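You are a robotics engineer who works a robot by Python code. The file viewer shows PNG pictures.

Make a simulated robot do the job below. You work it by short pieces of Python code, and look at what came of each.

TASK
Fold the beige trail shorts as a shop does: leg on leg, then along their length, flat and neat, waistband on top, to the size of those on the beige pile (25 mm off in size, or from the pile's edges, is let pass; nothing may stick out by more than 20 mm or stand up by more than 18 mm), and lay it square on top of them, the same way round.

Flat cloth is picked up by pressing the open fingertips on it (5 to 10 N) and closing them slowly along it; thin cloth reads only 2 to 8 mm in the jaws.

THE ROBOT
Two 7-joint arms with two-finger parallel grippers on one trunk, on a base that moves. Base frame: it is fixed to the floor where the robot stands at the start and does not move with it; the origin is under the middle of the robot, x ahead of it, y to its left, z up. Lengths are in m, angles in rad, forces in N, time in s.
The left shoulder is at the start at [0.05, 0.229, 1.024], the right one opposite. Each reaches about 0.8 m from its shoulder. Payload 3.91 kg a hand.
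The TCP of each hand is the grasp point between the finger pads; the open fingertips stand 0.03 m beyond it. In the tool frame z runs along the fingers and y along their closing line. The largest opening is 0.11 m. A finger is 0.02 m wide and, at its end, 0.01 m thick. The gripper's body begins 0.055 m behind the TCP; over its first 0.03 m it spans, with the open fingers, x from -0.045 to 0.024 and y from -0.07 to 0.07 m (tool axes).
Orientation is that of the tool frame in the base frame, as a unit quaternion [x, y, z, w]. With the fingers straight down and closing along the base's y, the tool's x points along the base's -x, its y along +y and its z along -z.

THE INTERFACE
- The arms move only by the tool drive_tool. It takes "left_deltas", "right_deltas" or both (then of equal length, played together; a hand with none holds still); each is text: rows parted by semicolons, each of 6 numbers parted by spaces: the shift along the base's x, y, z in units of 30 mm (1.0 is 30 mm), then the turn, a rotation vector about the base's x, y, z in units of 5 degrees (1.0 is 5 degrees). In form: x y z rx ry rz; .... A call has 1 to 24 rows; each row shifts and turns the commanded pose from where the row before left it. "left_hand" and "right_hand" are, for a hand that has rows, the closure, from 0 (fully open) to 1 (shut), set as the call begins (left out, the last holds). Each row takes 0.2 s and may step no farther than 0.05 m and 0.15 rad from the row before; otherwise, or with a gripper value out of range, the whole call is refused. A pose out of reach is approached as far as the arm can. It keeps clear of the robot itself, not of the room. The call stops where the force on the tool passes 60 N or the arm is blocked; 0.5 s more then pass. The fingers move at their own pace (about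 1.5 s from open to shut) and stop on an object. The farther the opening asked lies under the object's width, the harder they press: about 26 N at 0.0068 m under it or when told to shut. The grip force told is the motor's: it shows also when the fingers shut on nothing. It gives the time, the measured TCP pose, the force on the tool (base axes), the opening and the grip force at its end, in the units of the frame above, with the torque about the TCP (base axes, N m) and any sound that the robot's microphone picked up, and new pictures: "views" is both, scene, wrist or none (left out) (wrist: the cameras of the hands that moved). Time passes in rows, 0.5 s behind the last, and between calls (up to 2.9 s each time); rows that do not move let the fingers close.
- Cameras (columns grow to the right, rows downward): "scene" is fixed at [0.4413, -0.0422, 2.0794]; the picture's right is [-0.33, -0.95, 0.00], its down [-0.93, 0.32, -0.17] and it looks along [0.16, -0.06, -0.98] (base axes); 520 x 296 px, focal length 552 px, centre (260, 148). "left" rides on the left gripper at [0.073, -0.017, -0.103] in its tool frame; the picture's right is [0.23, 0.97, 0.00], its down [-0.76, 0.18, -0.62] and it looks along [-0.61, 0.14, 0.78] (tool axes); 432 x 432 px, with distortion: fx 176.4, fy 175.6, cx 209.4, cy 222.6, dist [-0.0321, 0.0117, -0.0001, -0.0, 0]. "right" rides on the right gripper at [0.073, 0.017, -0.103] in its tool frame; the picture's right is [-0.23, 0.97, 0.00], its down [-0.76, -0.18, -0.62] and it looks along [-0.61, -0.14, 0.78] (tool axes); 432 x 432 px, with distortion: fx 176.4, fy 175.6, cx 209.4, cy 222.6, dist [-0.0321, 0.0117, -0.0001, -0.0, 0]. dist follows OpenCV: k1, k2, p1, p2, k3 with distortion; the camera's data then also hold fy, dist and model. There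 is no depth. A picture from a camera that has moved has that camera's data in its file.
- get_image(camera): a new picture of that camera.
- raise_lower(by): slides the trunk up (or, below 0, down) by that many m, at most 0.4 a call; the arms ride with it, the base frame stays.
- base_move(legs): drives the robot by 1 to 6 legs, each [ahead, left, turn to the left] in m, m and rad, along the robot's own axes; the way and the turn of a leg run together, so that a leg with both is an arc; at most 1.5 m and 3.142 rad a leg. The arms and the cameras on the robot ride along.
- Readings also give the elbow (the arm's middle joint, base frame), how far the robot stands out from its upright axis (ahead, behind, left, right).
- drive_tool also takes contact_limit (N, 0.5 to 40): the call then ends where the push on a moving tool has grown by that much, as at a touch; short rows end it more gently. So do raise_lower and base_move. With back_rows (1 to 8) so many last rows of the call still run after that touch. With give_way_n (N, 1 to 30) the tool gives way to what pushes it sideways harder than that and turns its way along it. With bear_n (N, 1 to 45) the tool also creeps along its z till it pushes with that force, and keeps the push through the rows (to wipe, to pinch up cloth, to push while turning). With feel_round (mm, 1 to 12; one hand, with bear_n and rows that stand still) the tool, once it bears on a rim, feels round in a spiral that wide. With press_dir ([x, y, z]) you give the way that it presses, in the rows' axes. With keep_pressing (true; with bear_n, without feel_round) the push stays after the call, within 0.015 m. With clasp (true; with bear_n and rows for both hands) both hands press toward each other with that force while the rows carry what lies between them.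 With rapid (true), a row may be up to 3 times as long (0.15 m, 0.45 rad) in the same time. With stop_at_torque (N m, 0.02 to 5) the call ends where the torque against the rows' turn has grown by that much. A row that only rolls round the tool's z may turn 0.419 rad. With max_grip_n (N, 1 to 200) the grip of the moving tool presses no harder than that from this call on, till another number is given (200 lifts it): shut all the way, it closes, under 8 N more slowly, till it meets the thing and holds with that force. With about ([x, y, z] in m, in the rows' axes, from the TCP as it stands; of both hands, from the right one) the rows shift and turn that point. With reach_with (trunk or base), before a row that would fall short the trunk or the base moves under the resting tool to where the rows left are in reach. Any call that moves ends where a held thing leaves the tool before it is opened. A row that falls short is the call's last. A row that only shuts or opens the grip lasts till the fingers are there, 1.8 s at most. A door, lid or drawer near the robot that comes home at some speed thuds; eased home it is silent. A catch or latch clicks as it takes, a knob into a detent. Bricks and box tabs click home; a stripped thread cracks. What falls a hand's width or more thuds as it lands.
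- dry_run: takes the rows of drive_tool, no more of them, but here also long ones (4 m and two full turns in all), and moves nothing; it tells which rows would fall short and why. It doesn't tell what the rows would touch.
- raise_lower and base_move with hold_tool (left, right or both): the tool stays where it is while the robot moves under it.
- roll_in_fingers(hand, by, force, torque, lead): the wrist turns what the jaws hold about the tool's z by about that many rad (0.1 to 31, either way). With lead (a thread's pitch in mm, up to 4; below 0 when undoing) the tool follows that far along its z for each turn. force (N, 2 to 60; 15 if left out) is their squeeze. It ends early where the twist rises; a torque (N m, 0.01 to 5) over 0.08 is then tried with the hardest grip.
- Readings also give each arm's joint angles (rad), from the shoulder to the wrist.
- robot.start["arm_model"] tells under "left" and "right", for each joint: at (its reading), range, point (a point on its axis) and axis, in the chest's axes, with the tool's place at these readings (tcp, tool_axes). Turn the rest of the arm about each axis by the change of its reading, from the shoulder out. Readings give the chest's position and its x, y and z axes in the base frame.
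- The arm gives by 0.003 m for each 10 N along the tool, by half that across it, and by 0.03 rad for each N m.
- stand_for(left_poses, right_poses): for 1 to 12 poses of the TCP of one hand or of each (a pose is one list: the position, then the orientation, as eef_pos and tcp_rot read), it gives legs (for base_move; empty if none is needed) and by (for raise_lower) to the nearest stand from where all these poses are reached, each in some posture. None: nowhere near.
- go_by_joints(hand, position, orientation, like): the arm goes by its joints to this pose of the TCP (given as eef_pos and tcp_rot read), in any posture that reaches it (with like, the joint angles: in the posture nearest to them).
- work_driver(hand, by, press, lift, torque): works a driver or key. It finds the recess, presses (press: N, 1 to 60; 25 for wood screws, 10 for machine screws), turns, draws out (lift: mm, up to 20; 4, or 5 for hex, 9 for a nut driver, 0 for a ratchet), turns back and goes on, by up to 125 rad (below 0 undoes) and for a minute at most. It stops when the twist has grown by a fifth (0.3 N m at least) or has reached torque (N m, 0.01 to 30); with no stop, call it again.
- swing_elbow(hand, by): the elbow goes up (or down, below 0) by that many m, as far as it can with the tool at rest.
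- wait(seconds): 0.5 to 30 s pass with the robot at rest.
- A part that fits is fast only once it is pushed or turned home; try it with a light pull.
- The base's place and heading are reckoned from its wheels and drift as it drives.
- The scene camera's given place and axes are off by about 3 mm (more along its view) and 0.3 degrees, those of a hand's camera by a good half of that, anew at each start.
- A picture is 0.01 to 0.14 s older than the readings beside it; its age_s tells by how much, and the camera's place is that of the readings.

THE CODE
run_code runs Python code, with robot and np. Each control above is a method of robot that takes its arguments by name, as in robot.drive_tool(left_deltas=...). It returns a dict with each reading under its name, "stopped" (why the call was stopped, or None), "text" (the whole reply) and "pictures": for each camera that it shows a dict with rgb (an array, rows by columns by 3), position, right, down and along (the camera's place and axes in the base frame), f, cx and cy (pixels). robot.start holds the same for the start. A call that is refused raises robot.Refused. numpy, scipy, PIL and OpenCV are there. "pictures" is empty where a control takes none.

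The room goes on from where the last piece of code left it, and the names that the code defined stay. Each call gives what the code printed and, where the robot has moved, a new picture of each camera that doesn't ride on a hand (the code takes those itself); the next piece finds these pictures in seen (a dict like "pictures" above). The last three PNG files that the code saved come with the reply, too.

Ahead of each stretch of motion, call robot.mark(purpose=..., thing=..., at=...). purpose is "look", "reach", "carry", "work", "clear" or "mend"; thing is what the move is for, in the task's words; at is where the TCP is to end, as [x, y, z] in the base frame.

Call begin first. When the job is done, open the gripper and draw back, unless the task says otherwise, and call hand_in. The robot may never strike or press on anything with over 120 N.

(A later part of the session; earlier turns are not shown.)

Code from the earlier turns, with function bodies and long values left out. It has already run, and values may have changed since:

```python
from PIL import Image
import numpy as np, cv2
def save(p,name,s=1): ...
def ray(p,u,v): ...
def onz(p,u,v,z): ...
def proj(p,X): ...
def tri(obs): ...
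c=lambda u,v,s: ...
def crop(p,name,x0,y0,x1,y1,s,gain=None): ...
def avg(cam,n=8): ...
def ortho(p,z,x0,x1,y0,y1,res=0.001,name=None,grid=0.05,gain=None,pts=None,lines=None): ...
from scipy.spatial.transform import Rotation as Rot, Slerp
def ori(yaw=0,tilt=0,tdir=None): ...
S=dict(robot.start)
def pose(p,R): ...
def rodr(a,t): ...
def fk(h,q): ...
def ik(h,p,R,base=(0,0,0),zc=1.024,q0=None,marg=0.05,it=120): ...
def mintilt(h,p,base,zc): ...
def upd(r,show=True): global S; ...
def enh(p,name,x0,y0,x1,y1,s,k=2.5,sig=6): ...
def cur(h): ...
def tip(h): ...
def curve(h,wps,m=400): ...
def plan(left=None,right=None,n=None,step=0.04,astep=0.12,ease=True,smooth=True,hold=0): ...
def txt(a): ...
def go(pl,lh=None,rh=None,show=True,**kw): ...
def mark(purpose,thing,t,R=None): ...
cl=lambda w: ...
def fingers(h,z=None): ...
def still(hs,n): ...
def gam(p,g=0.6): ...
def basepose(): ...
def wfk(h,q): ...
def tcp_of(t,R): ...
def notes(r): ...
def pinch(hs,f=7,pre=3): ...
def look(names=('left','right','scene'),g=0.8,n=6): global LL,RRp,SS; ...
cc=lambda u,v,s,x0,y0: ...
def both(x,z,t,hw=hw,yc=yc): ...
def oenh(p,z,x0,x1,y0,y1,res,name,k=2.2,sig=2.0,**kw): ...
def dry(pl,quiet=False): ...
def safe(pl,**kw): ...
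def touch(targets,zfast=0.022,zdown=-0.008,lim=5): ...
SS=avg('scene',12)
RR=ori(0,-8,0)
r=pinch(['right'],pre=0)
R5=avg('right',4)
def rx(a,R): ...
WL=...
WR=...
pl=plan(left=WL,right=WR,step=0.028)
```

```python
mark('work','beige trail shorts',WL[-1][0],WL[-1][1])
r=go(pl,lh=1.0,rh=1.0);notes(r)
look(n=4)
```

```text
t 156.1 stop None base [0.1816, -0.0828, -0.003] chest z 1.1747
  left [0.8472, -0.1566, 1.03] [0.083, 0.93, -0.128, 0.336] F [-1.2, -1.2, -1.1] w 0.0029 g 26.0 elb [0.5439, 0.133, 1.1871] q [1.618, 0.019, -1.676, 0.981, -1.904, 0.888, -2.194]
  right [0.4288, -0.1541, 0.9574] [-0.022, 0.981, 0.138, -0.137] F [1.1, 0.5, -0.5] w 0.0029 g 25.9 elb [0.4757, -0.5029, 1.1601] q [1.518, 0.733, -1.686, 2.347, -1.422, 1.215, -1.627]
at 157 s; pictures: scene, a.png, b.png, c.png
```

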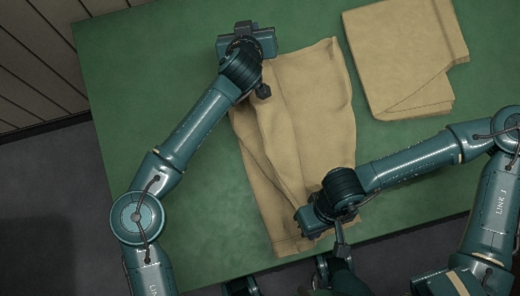

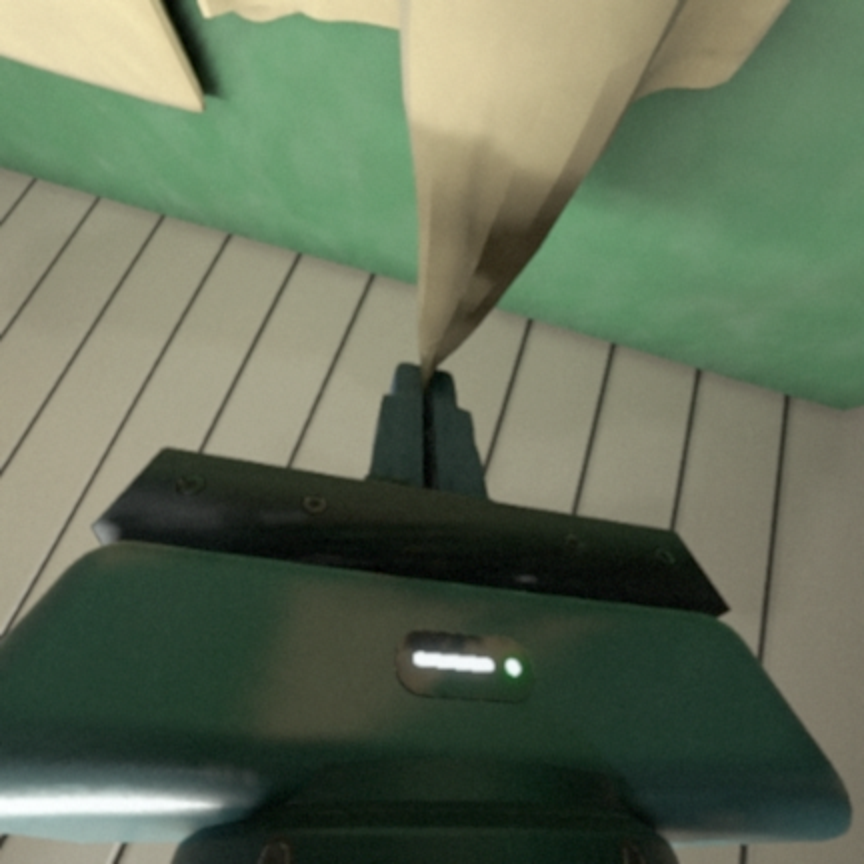

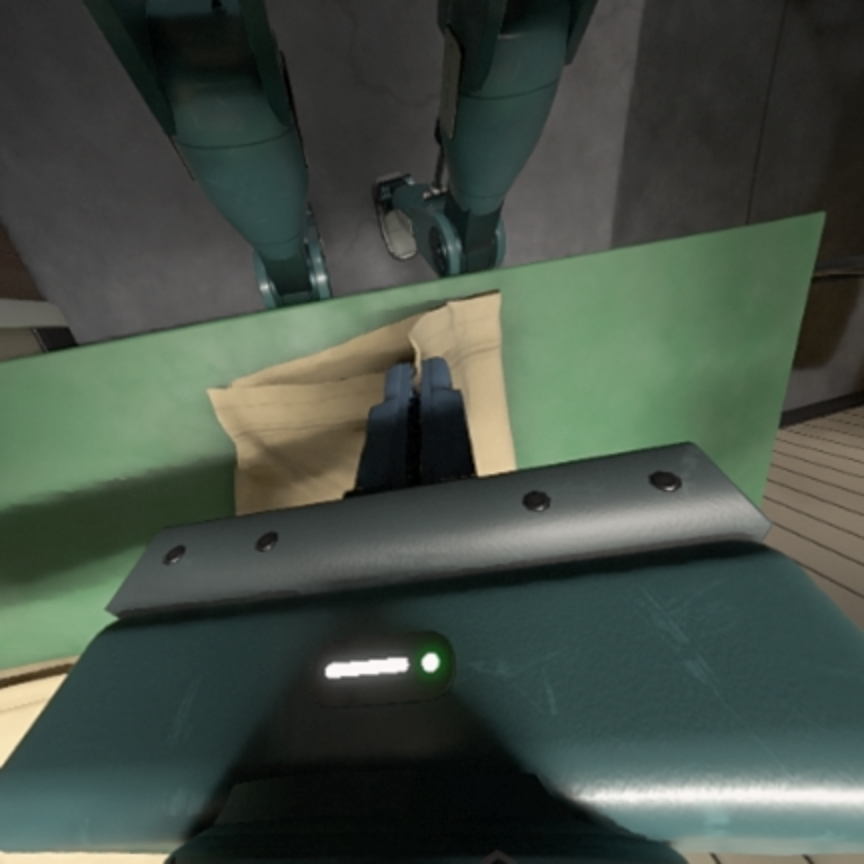

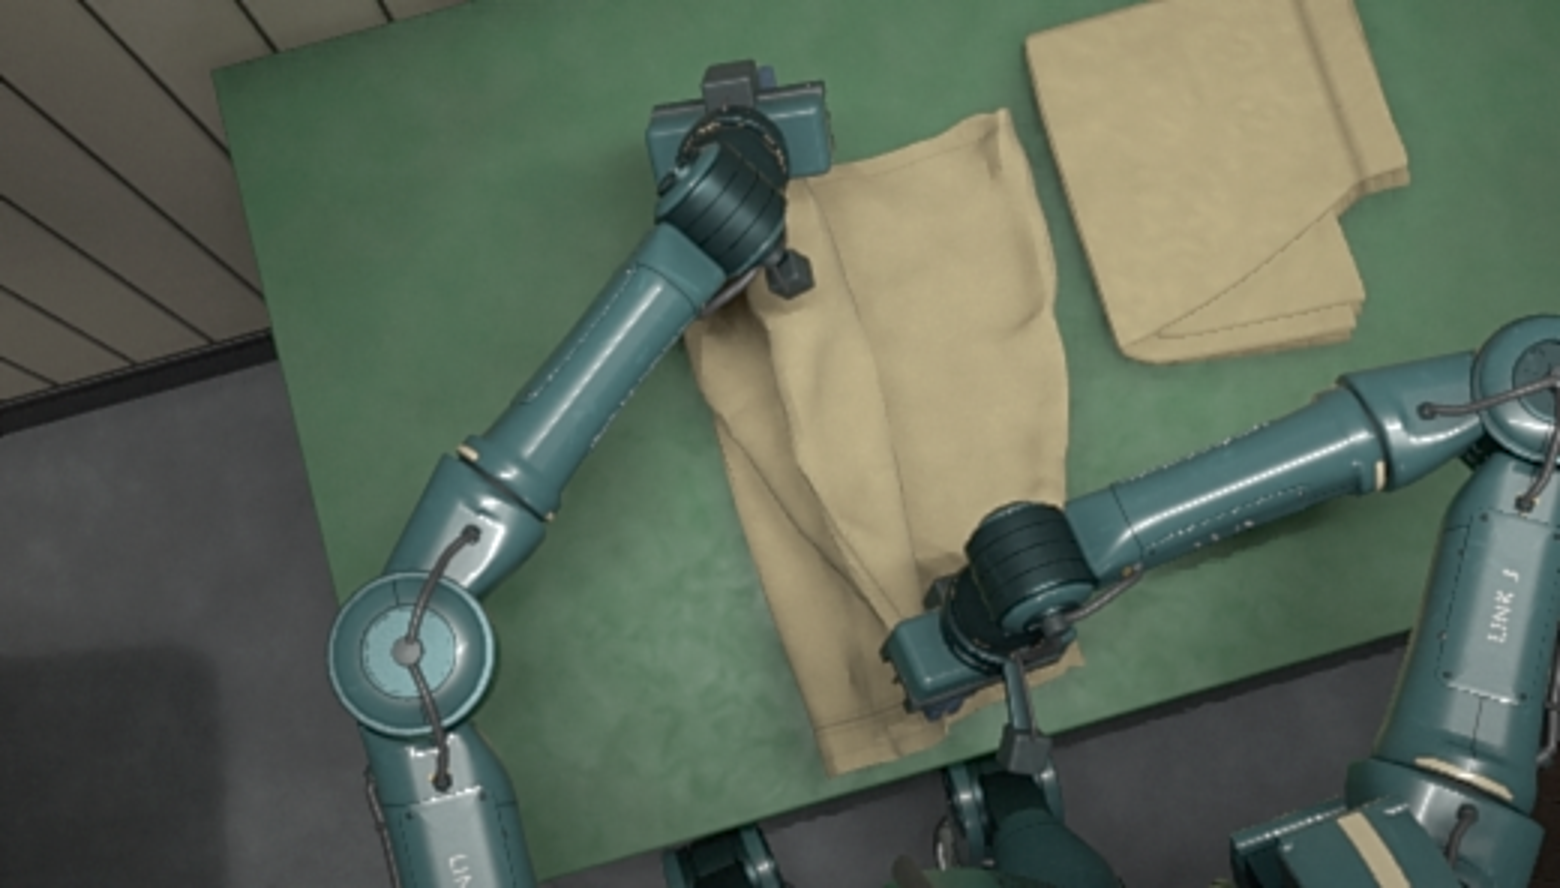

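```python
mark('work','beige trail shorts',tip('left'),cur('left')[1])
r=upd(robot.base_move(legs=[[0.02,-0.19,-0.16]],hold_tool='both'));notes(r)
print(tip('left'),tip('right'))
RLe=ori(-8,28,-14);RRe=rx(14,ori(0,-12,0))
WL=[([0.865,-0.24,0.955],ori(-9,36,-20)),([0.864,-0.31,0.888],ori(-8,31,-16)),([0.863,-0.345,0.85],RLe)]
WR=[([0.421,-0.195,0.905],rx(16,ori(0,-14,0))),([0.421,-0.232,0.868],rx(15,ori(0,-13,0))),([0.421,-0.25,0.845],RRe)]
pl=plan(left=WL,right=WR,step=0.025)
dry(pl)
```

```text
t 161.1 stop None base [0.19, -0.274, -0.164] chest z 1.1759
  left [0.8477, -0.1562, 1.03] [0.083, 0.93, -0.128, 0.335] F [-1.6, -0.7, -1.4] w 0.0029 g 25.5 elb [0.5311, 0.1211, 1.1942] q [1.667, 0.824, -1.724, 1.567, -1.899, 0.845, -2.26]
  right [0.4298, -0.1533, 0.957] [-0.022, 0.981, 0.136, -0.137] F [1.1, 0.3, 0.0] w 0.0029 g 25.8 elb [0.5109, -0.502, 1.148] q [1.484, -0.112, -1.642, 1.777, -1.422, 1.222, -1.503]
[ 0.86574838 -0.16500719  1.00771347] [ 0.42155757 -0.14547674  0.92923565]
rows 11 every row is in reach
at 161 s; pictures: scene
```

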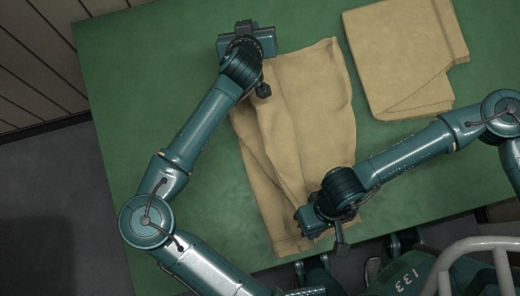

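```python
mark('work','beige trail shorts',WL[-1][0],RLe)
r=go(pl);notes(r)
LL=avg('left',8);R5=avg('right',8);SS=avg('scene',8)
enh(gam(LL,0.8),'a.png',0,0,432,250,3,k=2,sig=8)
enh(gam(R5,0.7),'b.png',60,40,432,250,3,k=2,sig=8)
oenh(SS,0.812,0.36,0.96,-0.46,0.06,0.0006,'c.png')
```

```text
t 164.4 stop None base [0.19, -0.2741, -0.164] chest z 1.1759
  left [0.8493, -0.3417, 0.8764] [0.07, 0.968, -0.043, 0.238] F [-1.1, -0.1, -0.9] w 0.0029 g 26.1 elb [0.579, -0.096, 1.1239] q [1.417, 0.089, -1.784, 0.866, -1.923, 0.949, -2.164]
  right [0.4274, -0.257, 0.8732] [-0.012, 0.987, 0.123, -0.102] F [0.5, 0.6, 0.0] w 0.0029 g 26.0 elb [0.493, -0.5951, 1.118] q [1.4, 0.194, -1.848, 2.03, -1.679, 1.105, -1.499]
at 165 s; pictures: scene, a.png, b.png, c.png
```

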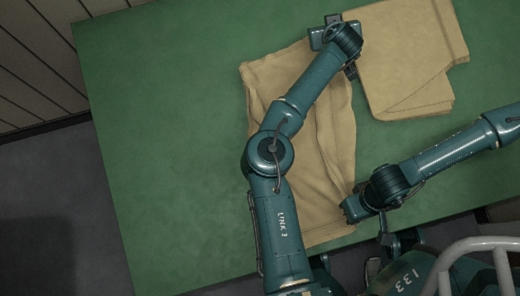

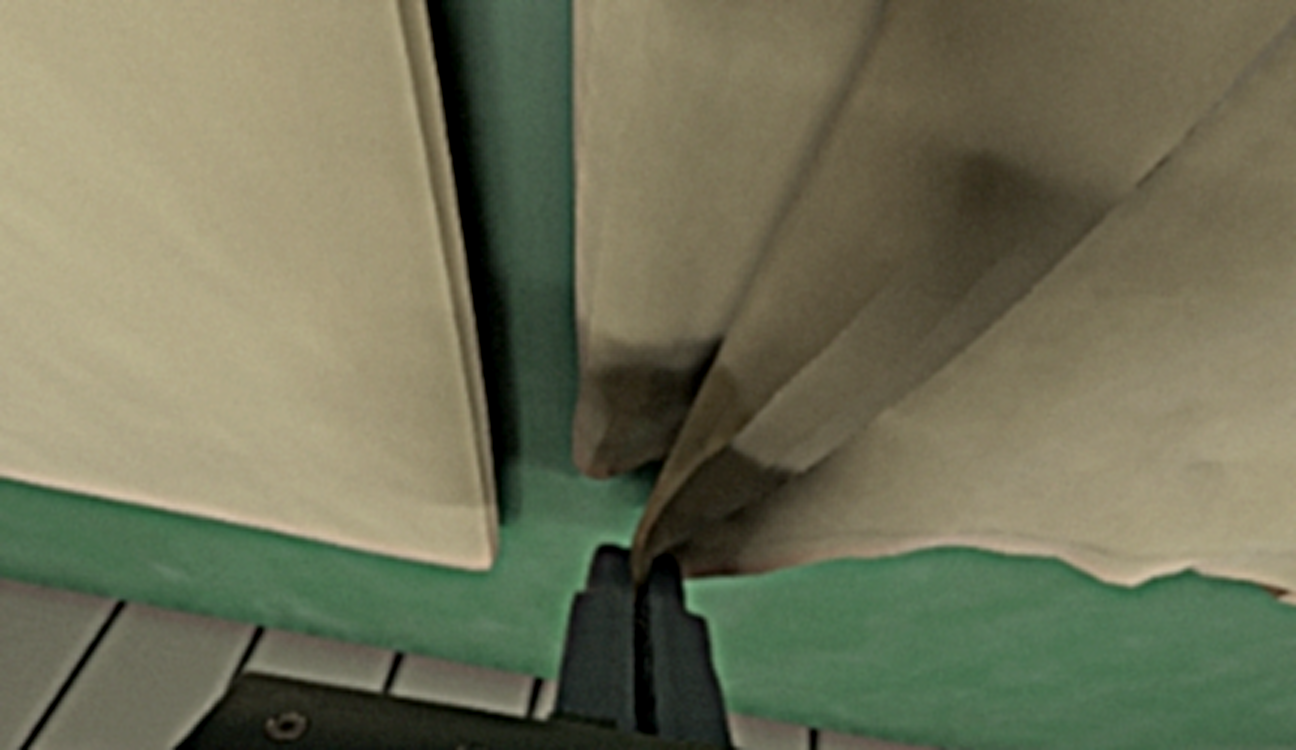

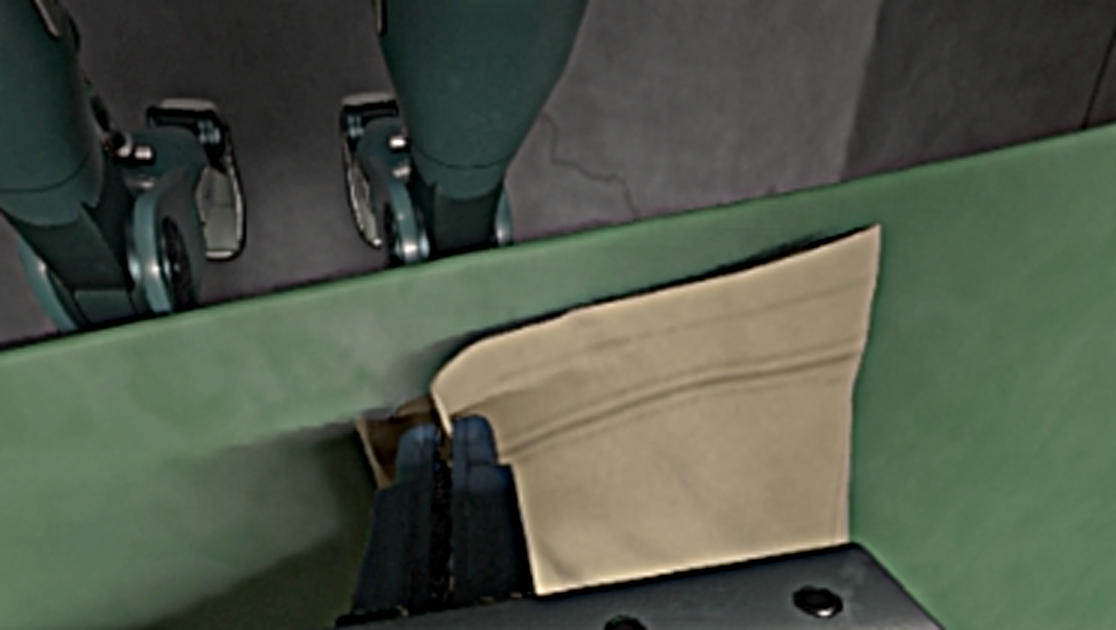

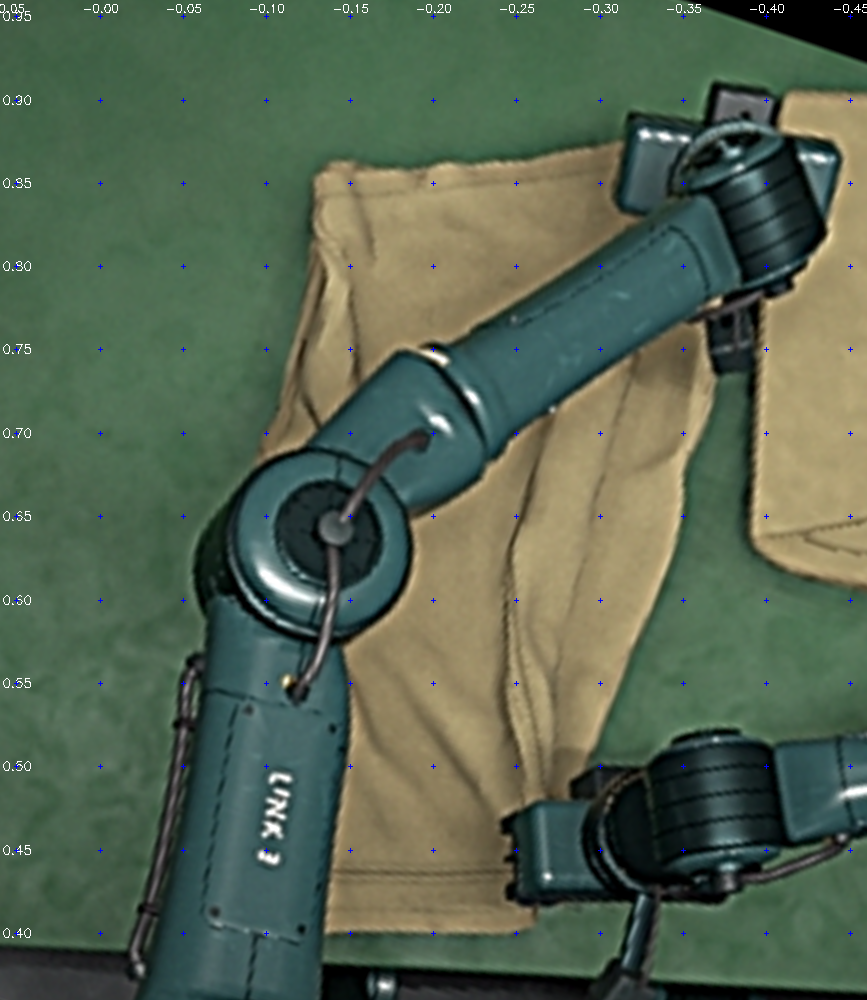

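```python
oenh(gam(LL,0.8),0.81,0.74,0.94,-0.44,-0.22,0.00025,'a.png',grid=0.02,lines=fingers('left'))
oenh(gam(R5,0.7),0.81,0.36,0.50,-0.32,-0.06,0.00025,'b.png',grid=0.02,lines=fingers('right'))
print(tip('left'),tip('right'))
```

```text
[ 0.86293675 -0.34519558  0.84990812] [ 0.42127006 -0.24978827  0.84473222]
at 165 s; pictures: a.png, b.png
```

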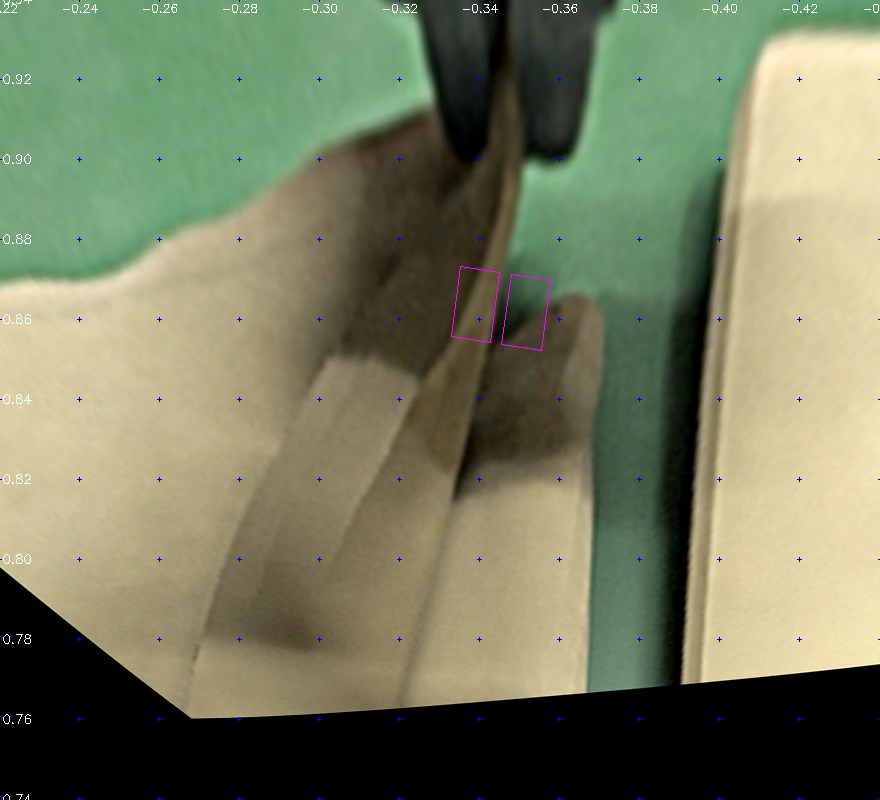

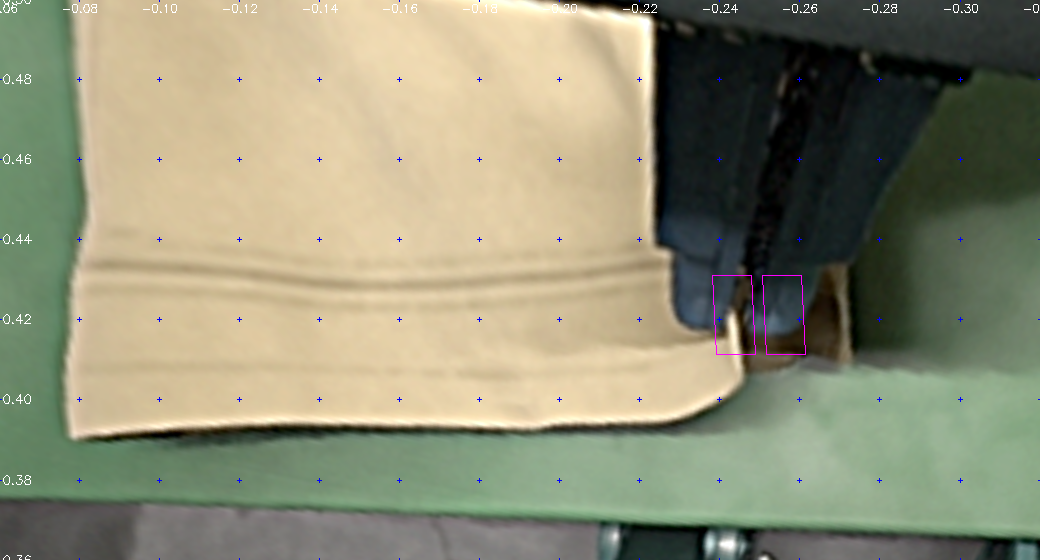

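```python
RLe=ori(-8,27,-9);RRe=rx(2,ori(0,-11,0))
mark('work','beige trail shorts',[0.862,-0.362,0.817],RLe)
pl=plan(left=[([0.863,-0.358,0.832],ori(-8,27,-11)),([0.862,-0.362,0.817],RLe)],right=[([0.424,-0.259,0.83],rx(7,ori(0,-11,0))),([0.425,-0.263,0.817],RRe)],step=0.012)
r=safe(pl)
mark('clear','beige trail shorts',[0.85,-0.365,0.87],RLe)
pl=plan(left=[([0.862,-0.363,0.816],RLe),([0.862,-0.374,0.818],RLe),([0.855,-0.37,0.865],ori(-8,29,-12))],
        right=[([0.425,-0.264,0.816],RRe),([0.425,-0.281,0.816],RRe),([0.43,-0.285,0.865],RRe)],step=0.016)
pl={h:np.vstack([np.zeros((2,6)),a]) for h,a in pl.items()}
r=safe(pl,lh=cl(0.015),rh=cl(0.018),show=False)
pl=plan(left=[([0.76,-0.22,0.91],ori(0,22,-5)),([0.64,0.02,0.93],ori(12,10,10))],right=[([0.47,-0.33,0.90],ori(-4,-8,0)),([0.54,-0.38,0.92],ori(-8,0,0))],step=0.042)
r=safe(pl,lh=cl(0.036),rh=cl(0.036))
LL=avg('left',8);R5=avg('right',8);SS=avg('scene',12);H1=SS
oenh(SS,0.812,0.36,0.96,-0.46,0.06,0.0006,'c.png')
enh(gam(LL,0.9),'a.png',0,0,300,250,3,k=2,sig=8)
enh(gam(R5,0.9),'b.png',160,0,432,250,4,k=2,sig=8)
```

```text
t 165.8 stop None base [0.19, -0.2741, -0.164] chest z 1.176
  left [0.8483, -0.3598, 0.8433] [0.065, 0.97, -0.02, 0.233] F [-1.3, 0.2, 0.0] w 0.0029 g 26.2 elb [0.5652, -0.139, 1.1031] q [1.346, -0.056, -1.798, 0.641, -1.918, 0.934, -2.218]
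  right [0.4307, -0.2637, 0.8471] [-0.003, 0.995, 0.016, -0.098] F [0.3, 1.0, 1.4] w 0.0029 g 26.5 elb [0.5031, -0.5558, 1.1201] q [1.41, 0.061, -1.916, 1.916, -1.653, 1.236, -1.447]
t 171.4 stop None base [0.19, -0.2741, -0.164] chest z 1.1784
  left [0.6358, 0.0196, 0.9593] [-0.102, 0.991, 0.004, 0.085] F [-0.4, 0.0, -0.2] w 0.0356 g 0.1 elb [0.3981, 0.231, 1.1821] q [1.684, 1.388, -1.806, 2.103, -1.765, 1.368, -2.035]
  right [0.54, -0.3799, 0.9502] [0.074, 0.997, 0.001, 0.004] F [-0.6, 0.2, 0.3] w 0.036 g 0.0 elb [0.467, -0.6651, 1.2048] q [1.681, 0.436, -1.813, 2.005, -1.571, 1.349, -1.599]
at 171 s; pictures: scene, c.png, a.png, b.png
```

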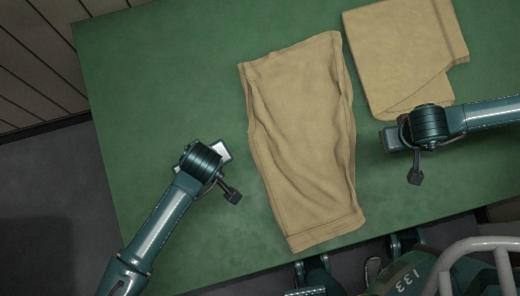

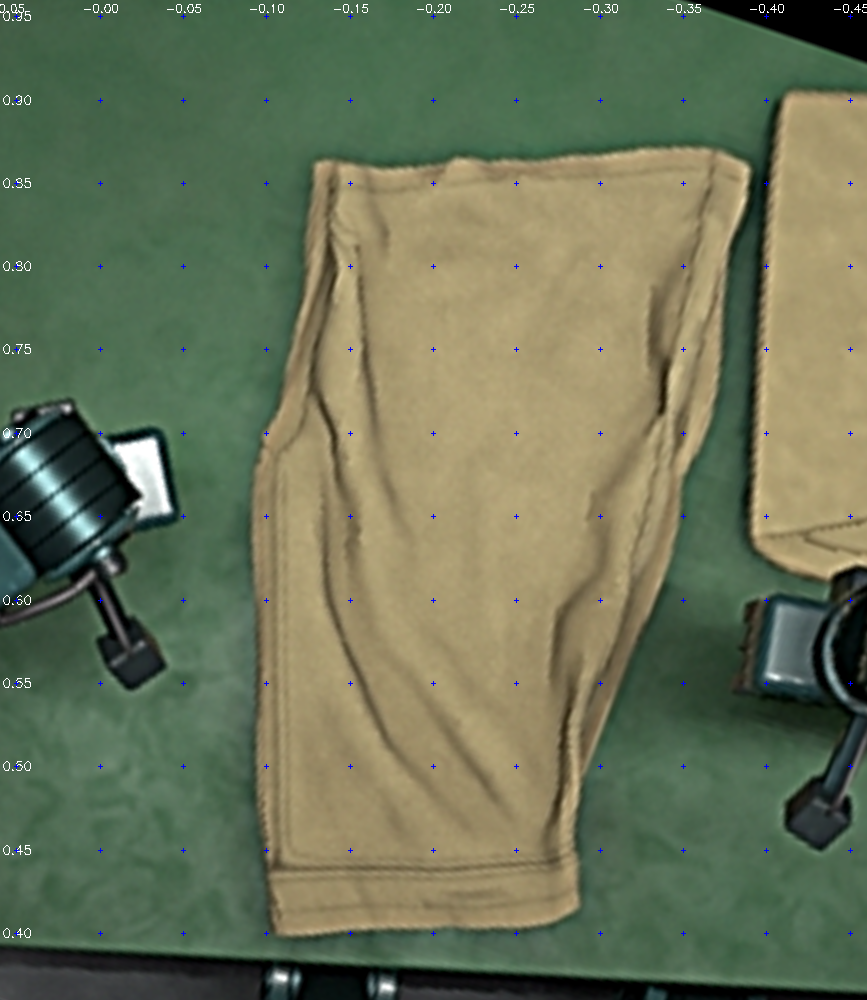

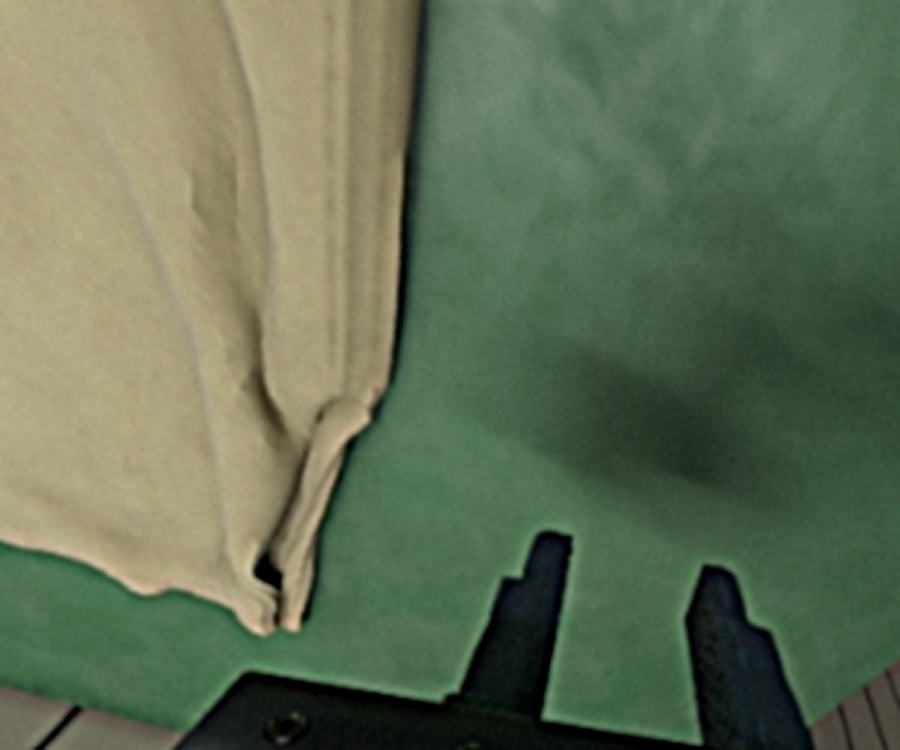

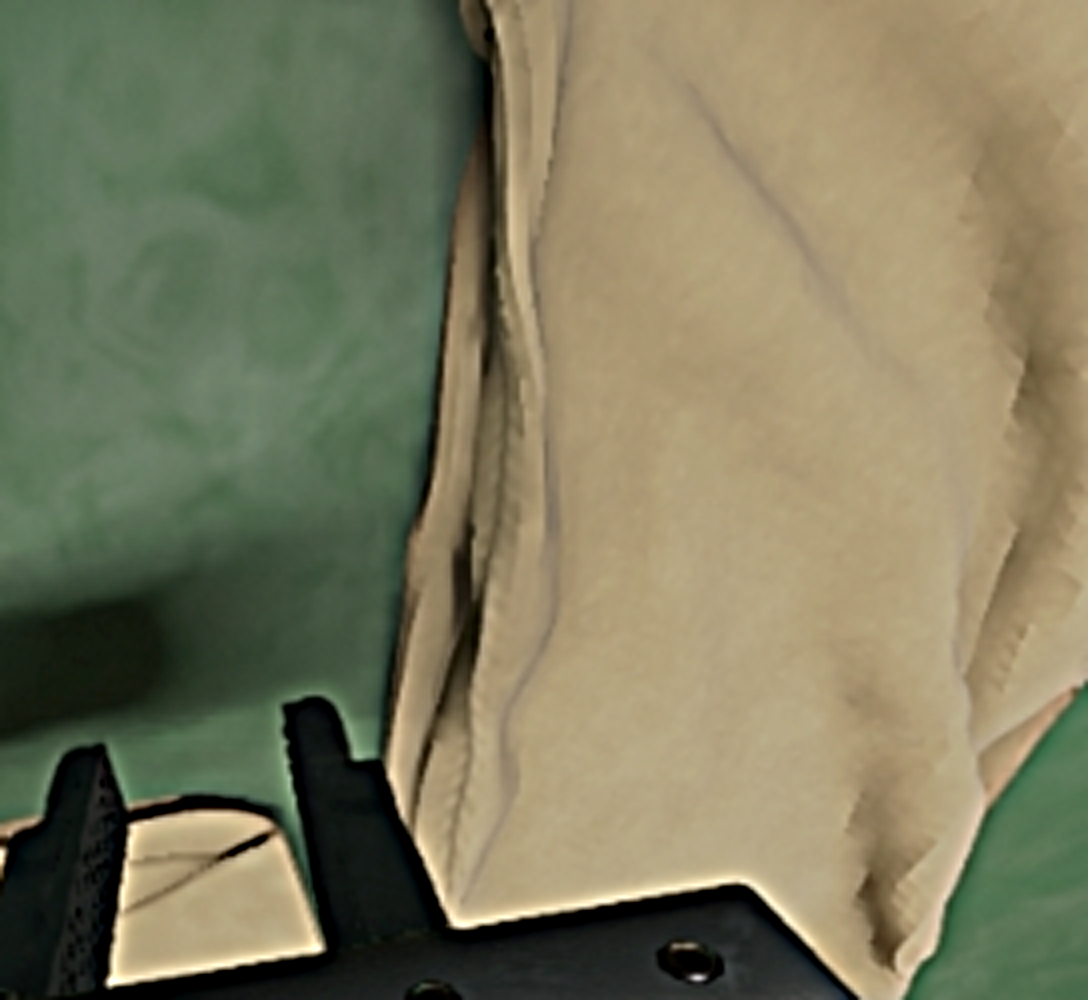

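```python
ims=[]
for p in (SS,R5):
    g=p['rgb'].astype(np.float32); b=cv2.GaussianBlur(g,(0,0),2.0); q=dict(p); q['rgb']=np.clip(b*(1.15 if p is SS else 0.85)+2.5*(g-b),0,255).astype(np.uint8)
    ortho(q,0.815,0.42,0.80,-0.40,-0.20,res=0.00035,name='t.png',grid=0.02); ims.append(np.array(Image.open('t.png')))
Image.fromarray(np.hstack(ims)).save('a.png')
import os; os.remove('t.png')
print(R5['position'],LL['position'])
```

```text
[ 0.4693 -0.3521  1.0528] [ 0.5527 -0.0155  1.0485]
at 171 s; pictures: a.png
```

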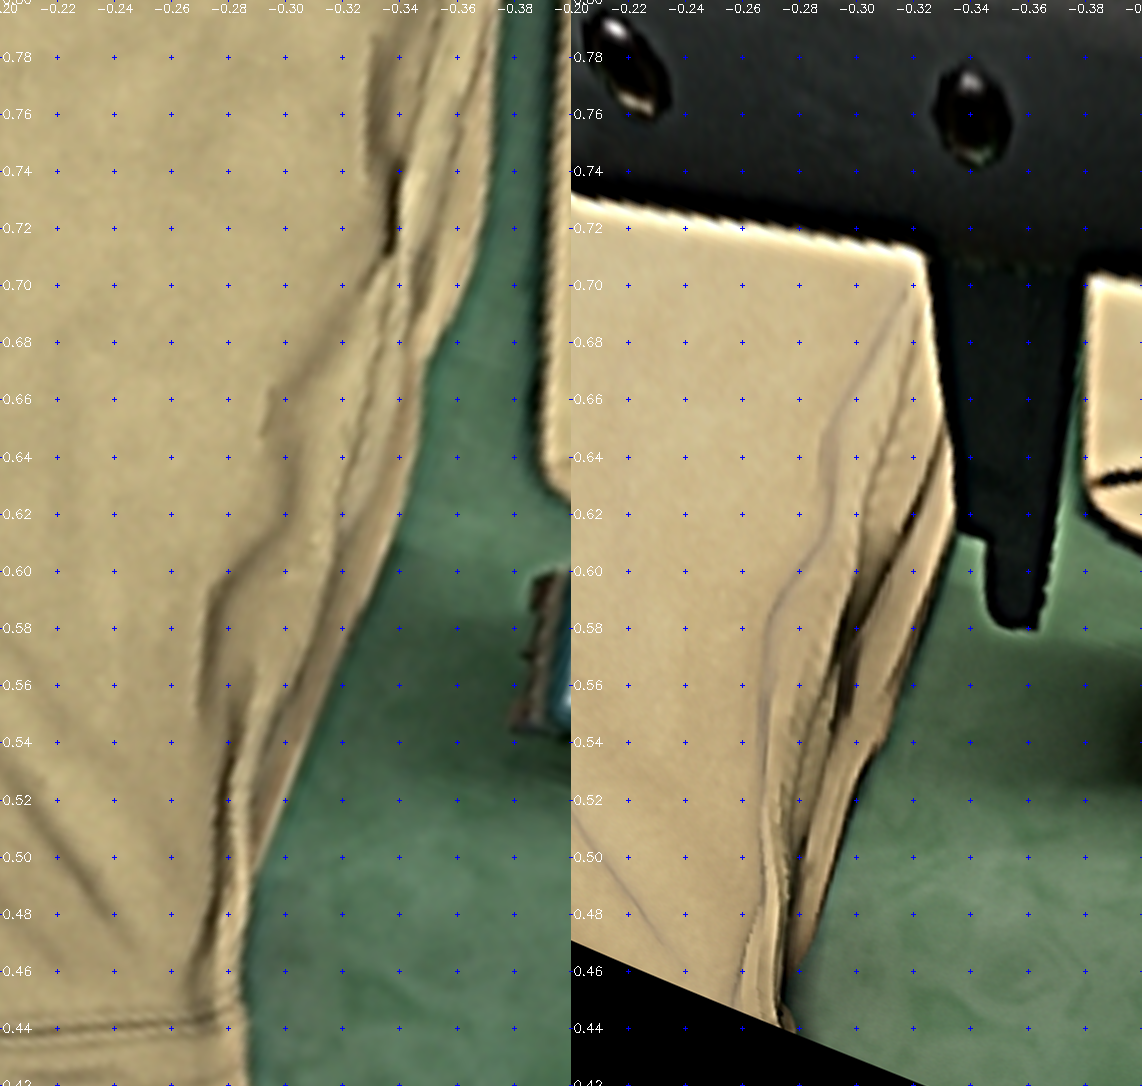

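```python
RR=ori(-19,0)
mark('reach','beige trail shorts',[0.625,-0.308,0.855],RR)
r=safe(plan(right=[([0.60,-0.325,0.885],ori(-16,0)),([0.625,-0.308,0.855],RR)],step=0.03),rh=cl(0.032))
R6=avg('right',8)
oenh(gam(R6,0.8),0.818,0.52,0.72,-0.40,-0.20,0.0002,'a.png',grid=0.02,lines=fingers('right'))
enh(gam(R6,0.8),'b.png',100,0,340,240,4,k=2.2,sig=8)
```

```text
t 173.1 stop None base [0.19, -0.2741, -0.164] chest z 1.1784
  left [0.6361, 0.0191, 0.9594] [-0.102, 0.991, 0.005, 0.084] F [-0.5, 0.1, -0.1] w 0.0356 g 0.0 elb [0.399, 0.2299, 1.183] q [1.686, 1.384, -1.806, 2.101, -1.763, 1.372, -2.033]
  right [0.6252, -0.308, 0.8846] [0.163, 0.987, 0.001, -0.002] F [-0.3, 0.0, 0.1] w 0.032 g 0.1 elb [0.5041, -0.5709, 1.1561] q [1.517, 0.11, -1.836, 1.468, -1.593, 1.295, -1.609]
at 173 s; pictures: scene, a.png, b.png
```

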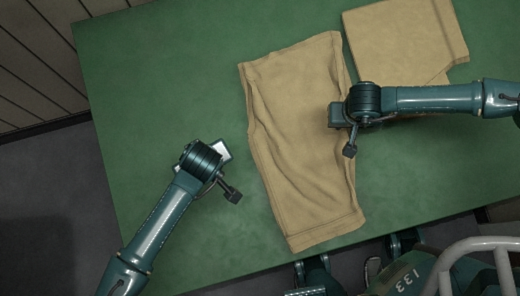

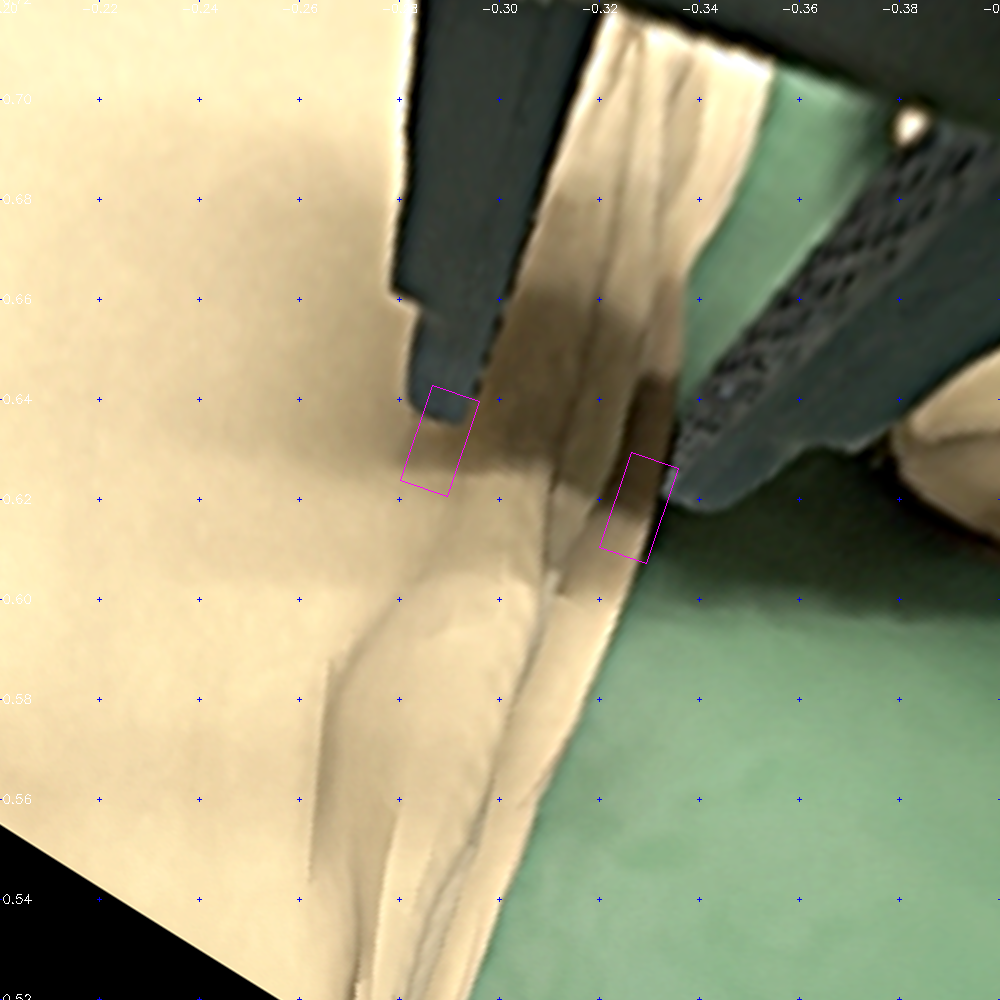

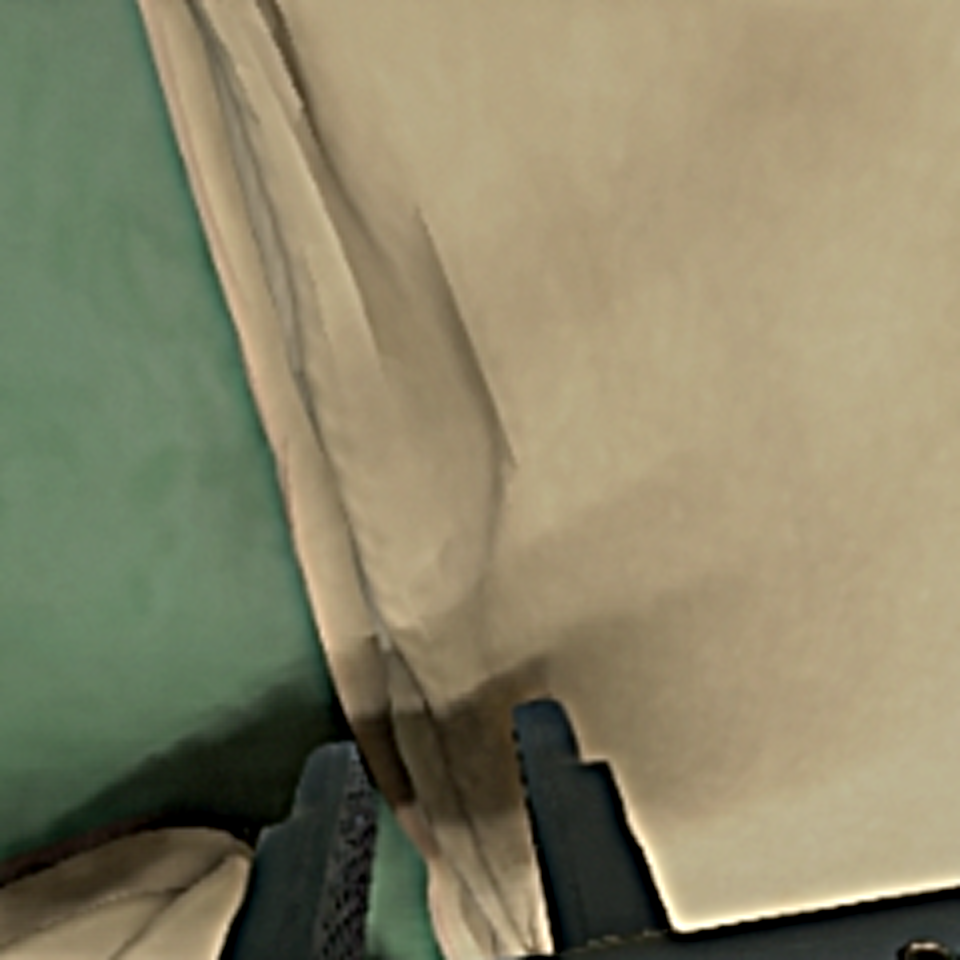

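```python
RR=ori(-17,0)
mark('work','beige trail shorts',[0.60,-0.296,0.814],RR)
r=safe(plan(right=[([0.602,-0.297,0.84],RR),([0.60,-0.296,0.8135],RR)],step=0.014),show=False);print(tip('right'),S['right_contact_force'])
r=go(still(['right'],4),rh=1.0);notes(r)
R6=avg('right',4)
enh(gam(R6,0.7),'b.png',100,0,340,240,4,k=2.2,sig=8)
```

```text
[ 0.600077   -0.29629011  0.8136003 ] [-0.5, 0.1, 0.6]
t 180.4 stop None base [0.19, -0.2741, -0.164] chest z 1.1784
  left [0.6361, 0.0192, 0.9594] [-0.102, 0.991, 0.005, 0.084] F [-0.4, 0.0, -0.2] w 0.0356 g 0.1 elb [0.399, 0.2299, 1.183] q [1.684, 1.386, -1.806, 2.101, -1.763, 1.372, -2.033]
  right [0.5999, -0.2964, 0.8437] [0.146, 0.989, 0.002, 0.001] F [-0.4, -0.1, 0.5] w 0.0029 g 10.4 elb [0.5031, -0.5628, 1.1349] q [1.45, 0.084, -1.892, 1.504, -1.677, 1.23, -1.552]
at 180 s; pictures: scene, b.png
```

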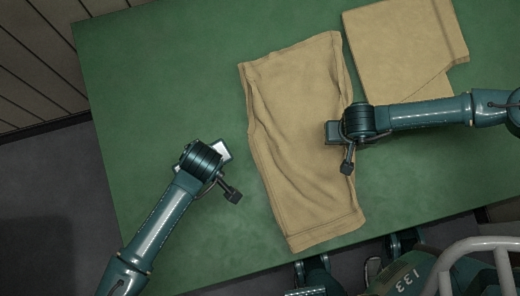

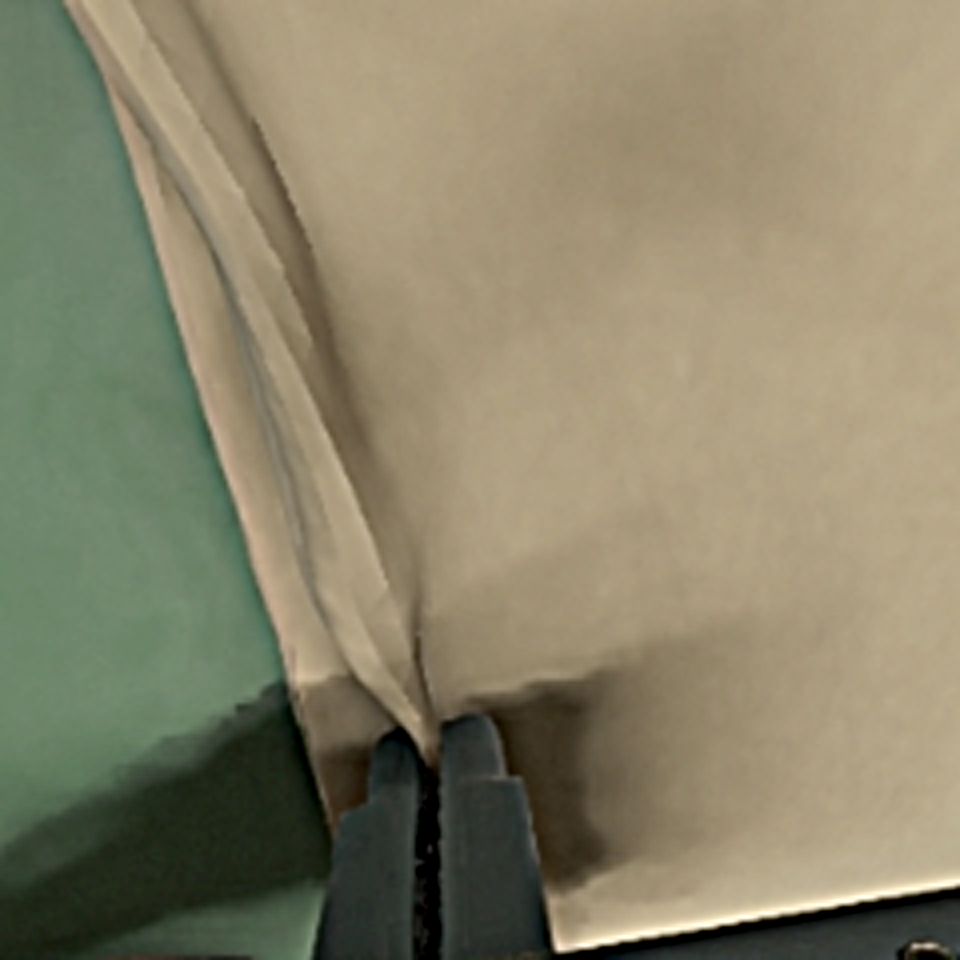

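```python
mark('work','beige trail shorts',[0.594,-0.322,0.817],RR)
r=safe(plan(right=[([0.599,-0.300,0.832],RR),([0.595,-0.317,0.836],RR),([0.594,-0.323,0.817],RR)],step=0.012),rh=1.0)
R6=avg('right',4);SS=avg('scene',8)
enh(gam(R6,0.7),'b.png',100,0,432,240,3,k=2.2,sig=8)
oenh(SS,0.812,0.36,0.96,-0.46,0.06,0.0006,'c.png')
```

```text
t 182.1 stop None base [0.19, -0.2741, -0.164] chest z 1.1784
  left [0.6361, 0.0192, 0.9594] [-0.102, 0.991, 0.005, 0.084] F [-0.4, 0.1, -0.3] w 0.0356 g 0.0 elb [0.399, 0.2299, 1.183] q [1.684, 1.386, -1.806, 2.101, -1.763, 1.372, -2.033]
  right [0.5942, -0.3229, 0.8463] [0.15, 0.989, -0.003, 0.001] F [-0.5, 0.5, 0.5] w 0.0029 g 10.4 elb [0.4989, -0.5869, 1.14] q [1.466, 0.164, -1.901, 1.585, -1.688, 1.234, -1.543]
at 182 s; pictures: scene, b.png, c.png
```

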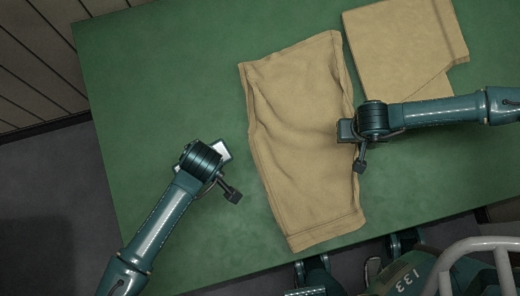

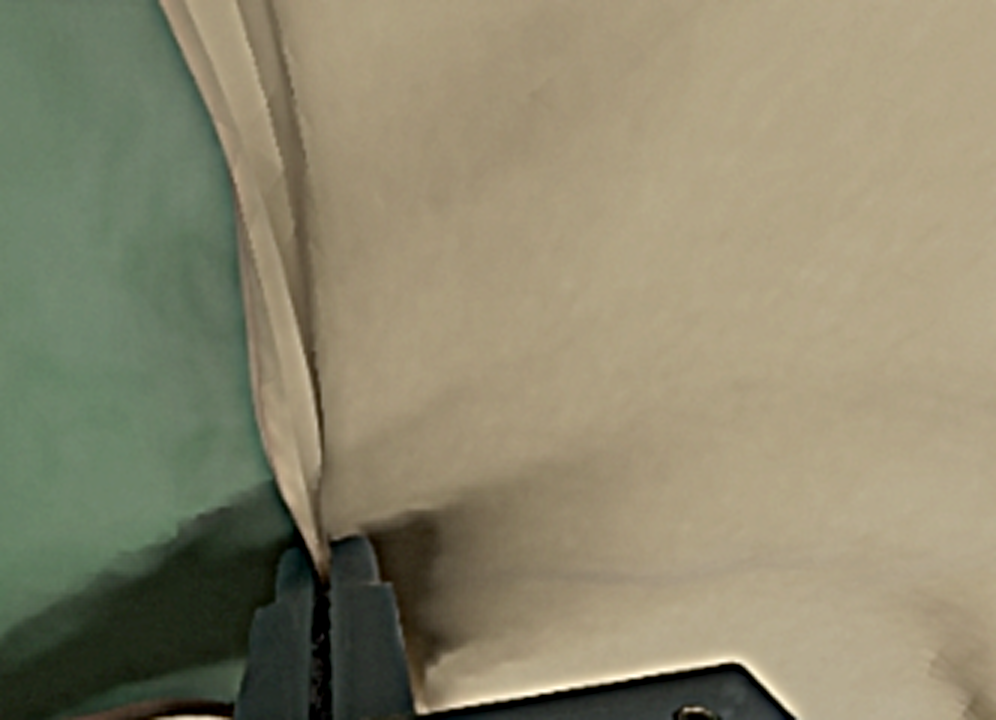

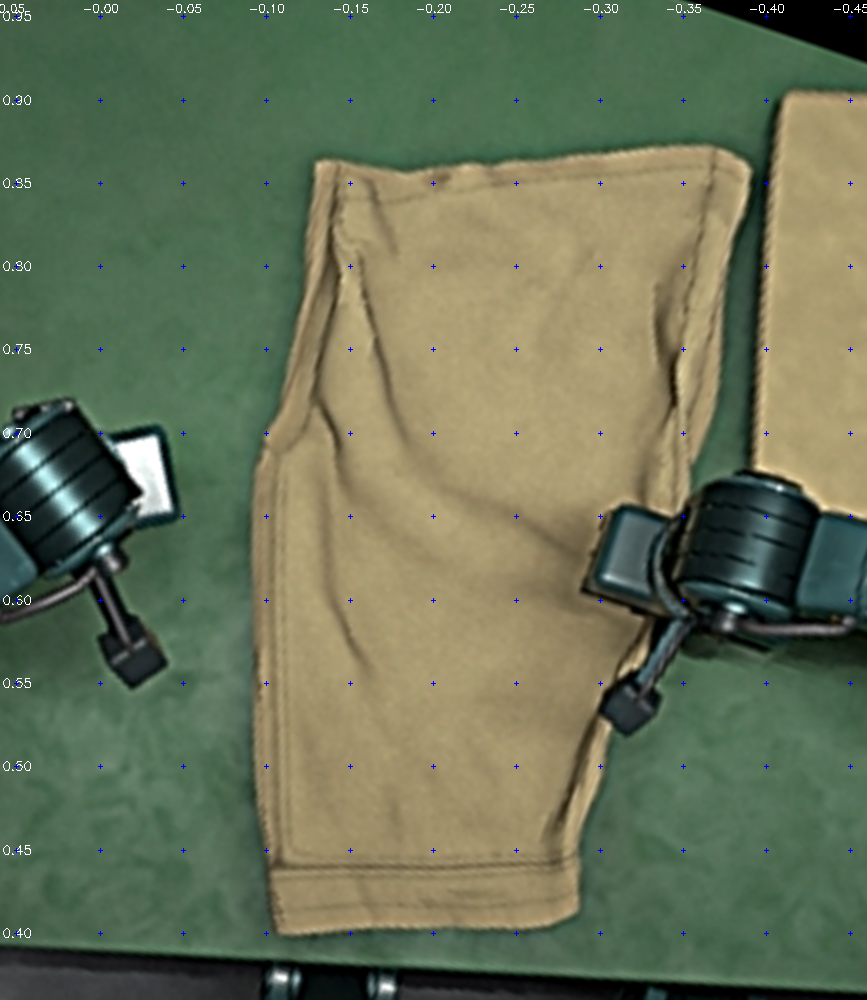

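```python
mark('clear','beige trail shorts',[0.59,-0.345,0.85],RR)
pl=plan(right=[([0.594,-0.324,0.815],RR),([0.588,-0.346,0.813],RR),([0.60,-0.35,0.85],RR)],step=0.016)
pl={h:np.vstack([np.zeros((1,6)),a]) for h,a in pl.items()}
r=safe(pl,rh=cl(0.016),show=False)
RR=ori(-12,4)
mark('reach','beige trail shorts',[0.745,-0.338,0.858],RR)
r=safe(plan(right=[([0.67,-0.345,0.87],ori(-14,2)),([0.745,-0.338,0.858],RR)],step=0.035),rh=cl(0.032))
R6=avg('right',8);SS=avg('scene',8)
oenh(gam(R6,0.8),0.818,0.62,0.82,-0.42,-0.22,0.0002,'a.png',grid=0.02,lines=fingers('right'))
enh(gam(R6,0.8),'b.png',100,0,340,240,4,k=2.2,sig=8)
oenh(SS,0.812,0.36,0.96,-0.46,0.06,0.0006,'c.png')
```

```text
t 185.8 stop None base [0.19, -0.2741, -0.164] chest z 1.1784
  left [0.6361, 0.0191, 0.9594] [-0.102, 0.991, 0.005, 0.084] F [-0.3, 0.1, -0.1] w 0.0356 g 0.1 elb [0.399, 0.2299, 1.183] q [1.686, 1.384, -1.806, 2.101, -1.763, 1.372, -2.033]
  right [0.743, -0.3367, 0.8882] [0.105, 0.994, -0.006, 0.03] F [-0.7, 0.1, 0.2] w 0.0317 g 0.1 elb [0.51, -0.5251, 1.146] q [1.478, -0.04, -1.798, 0.899, -1.56, 1.309, -2.138]
at 186 s; pictures: scene, a.png, b.png, c.png
```

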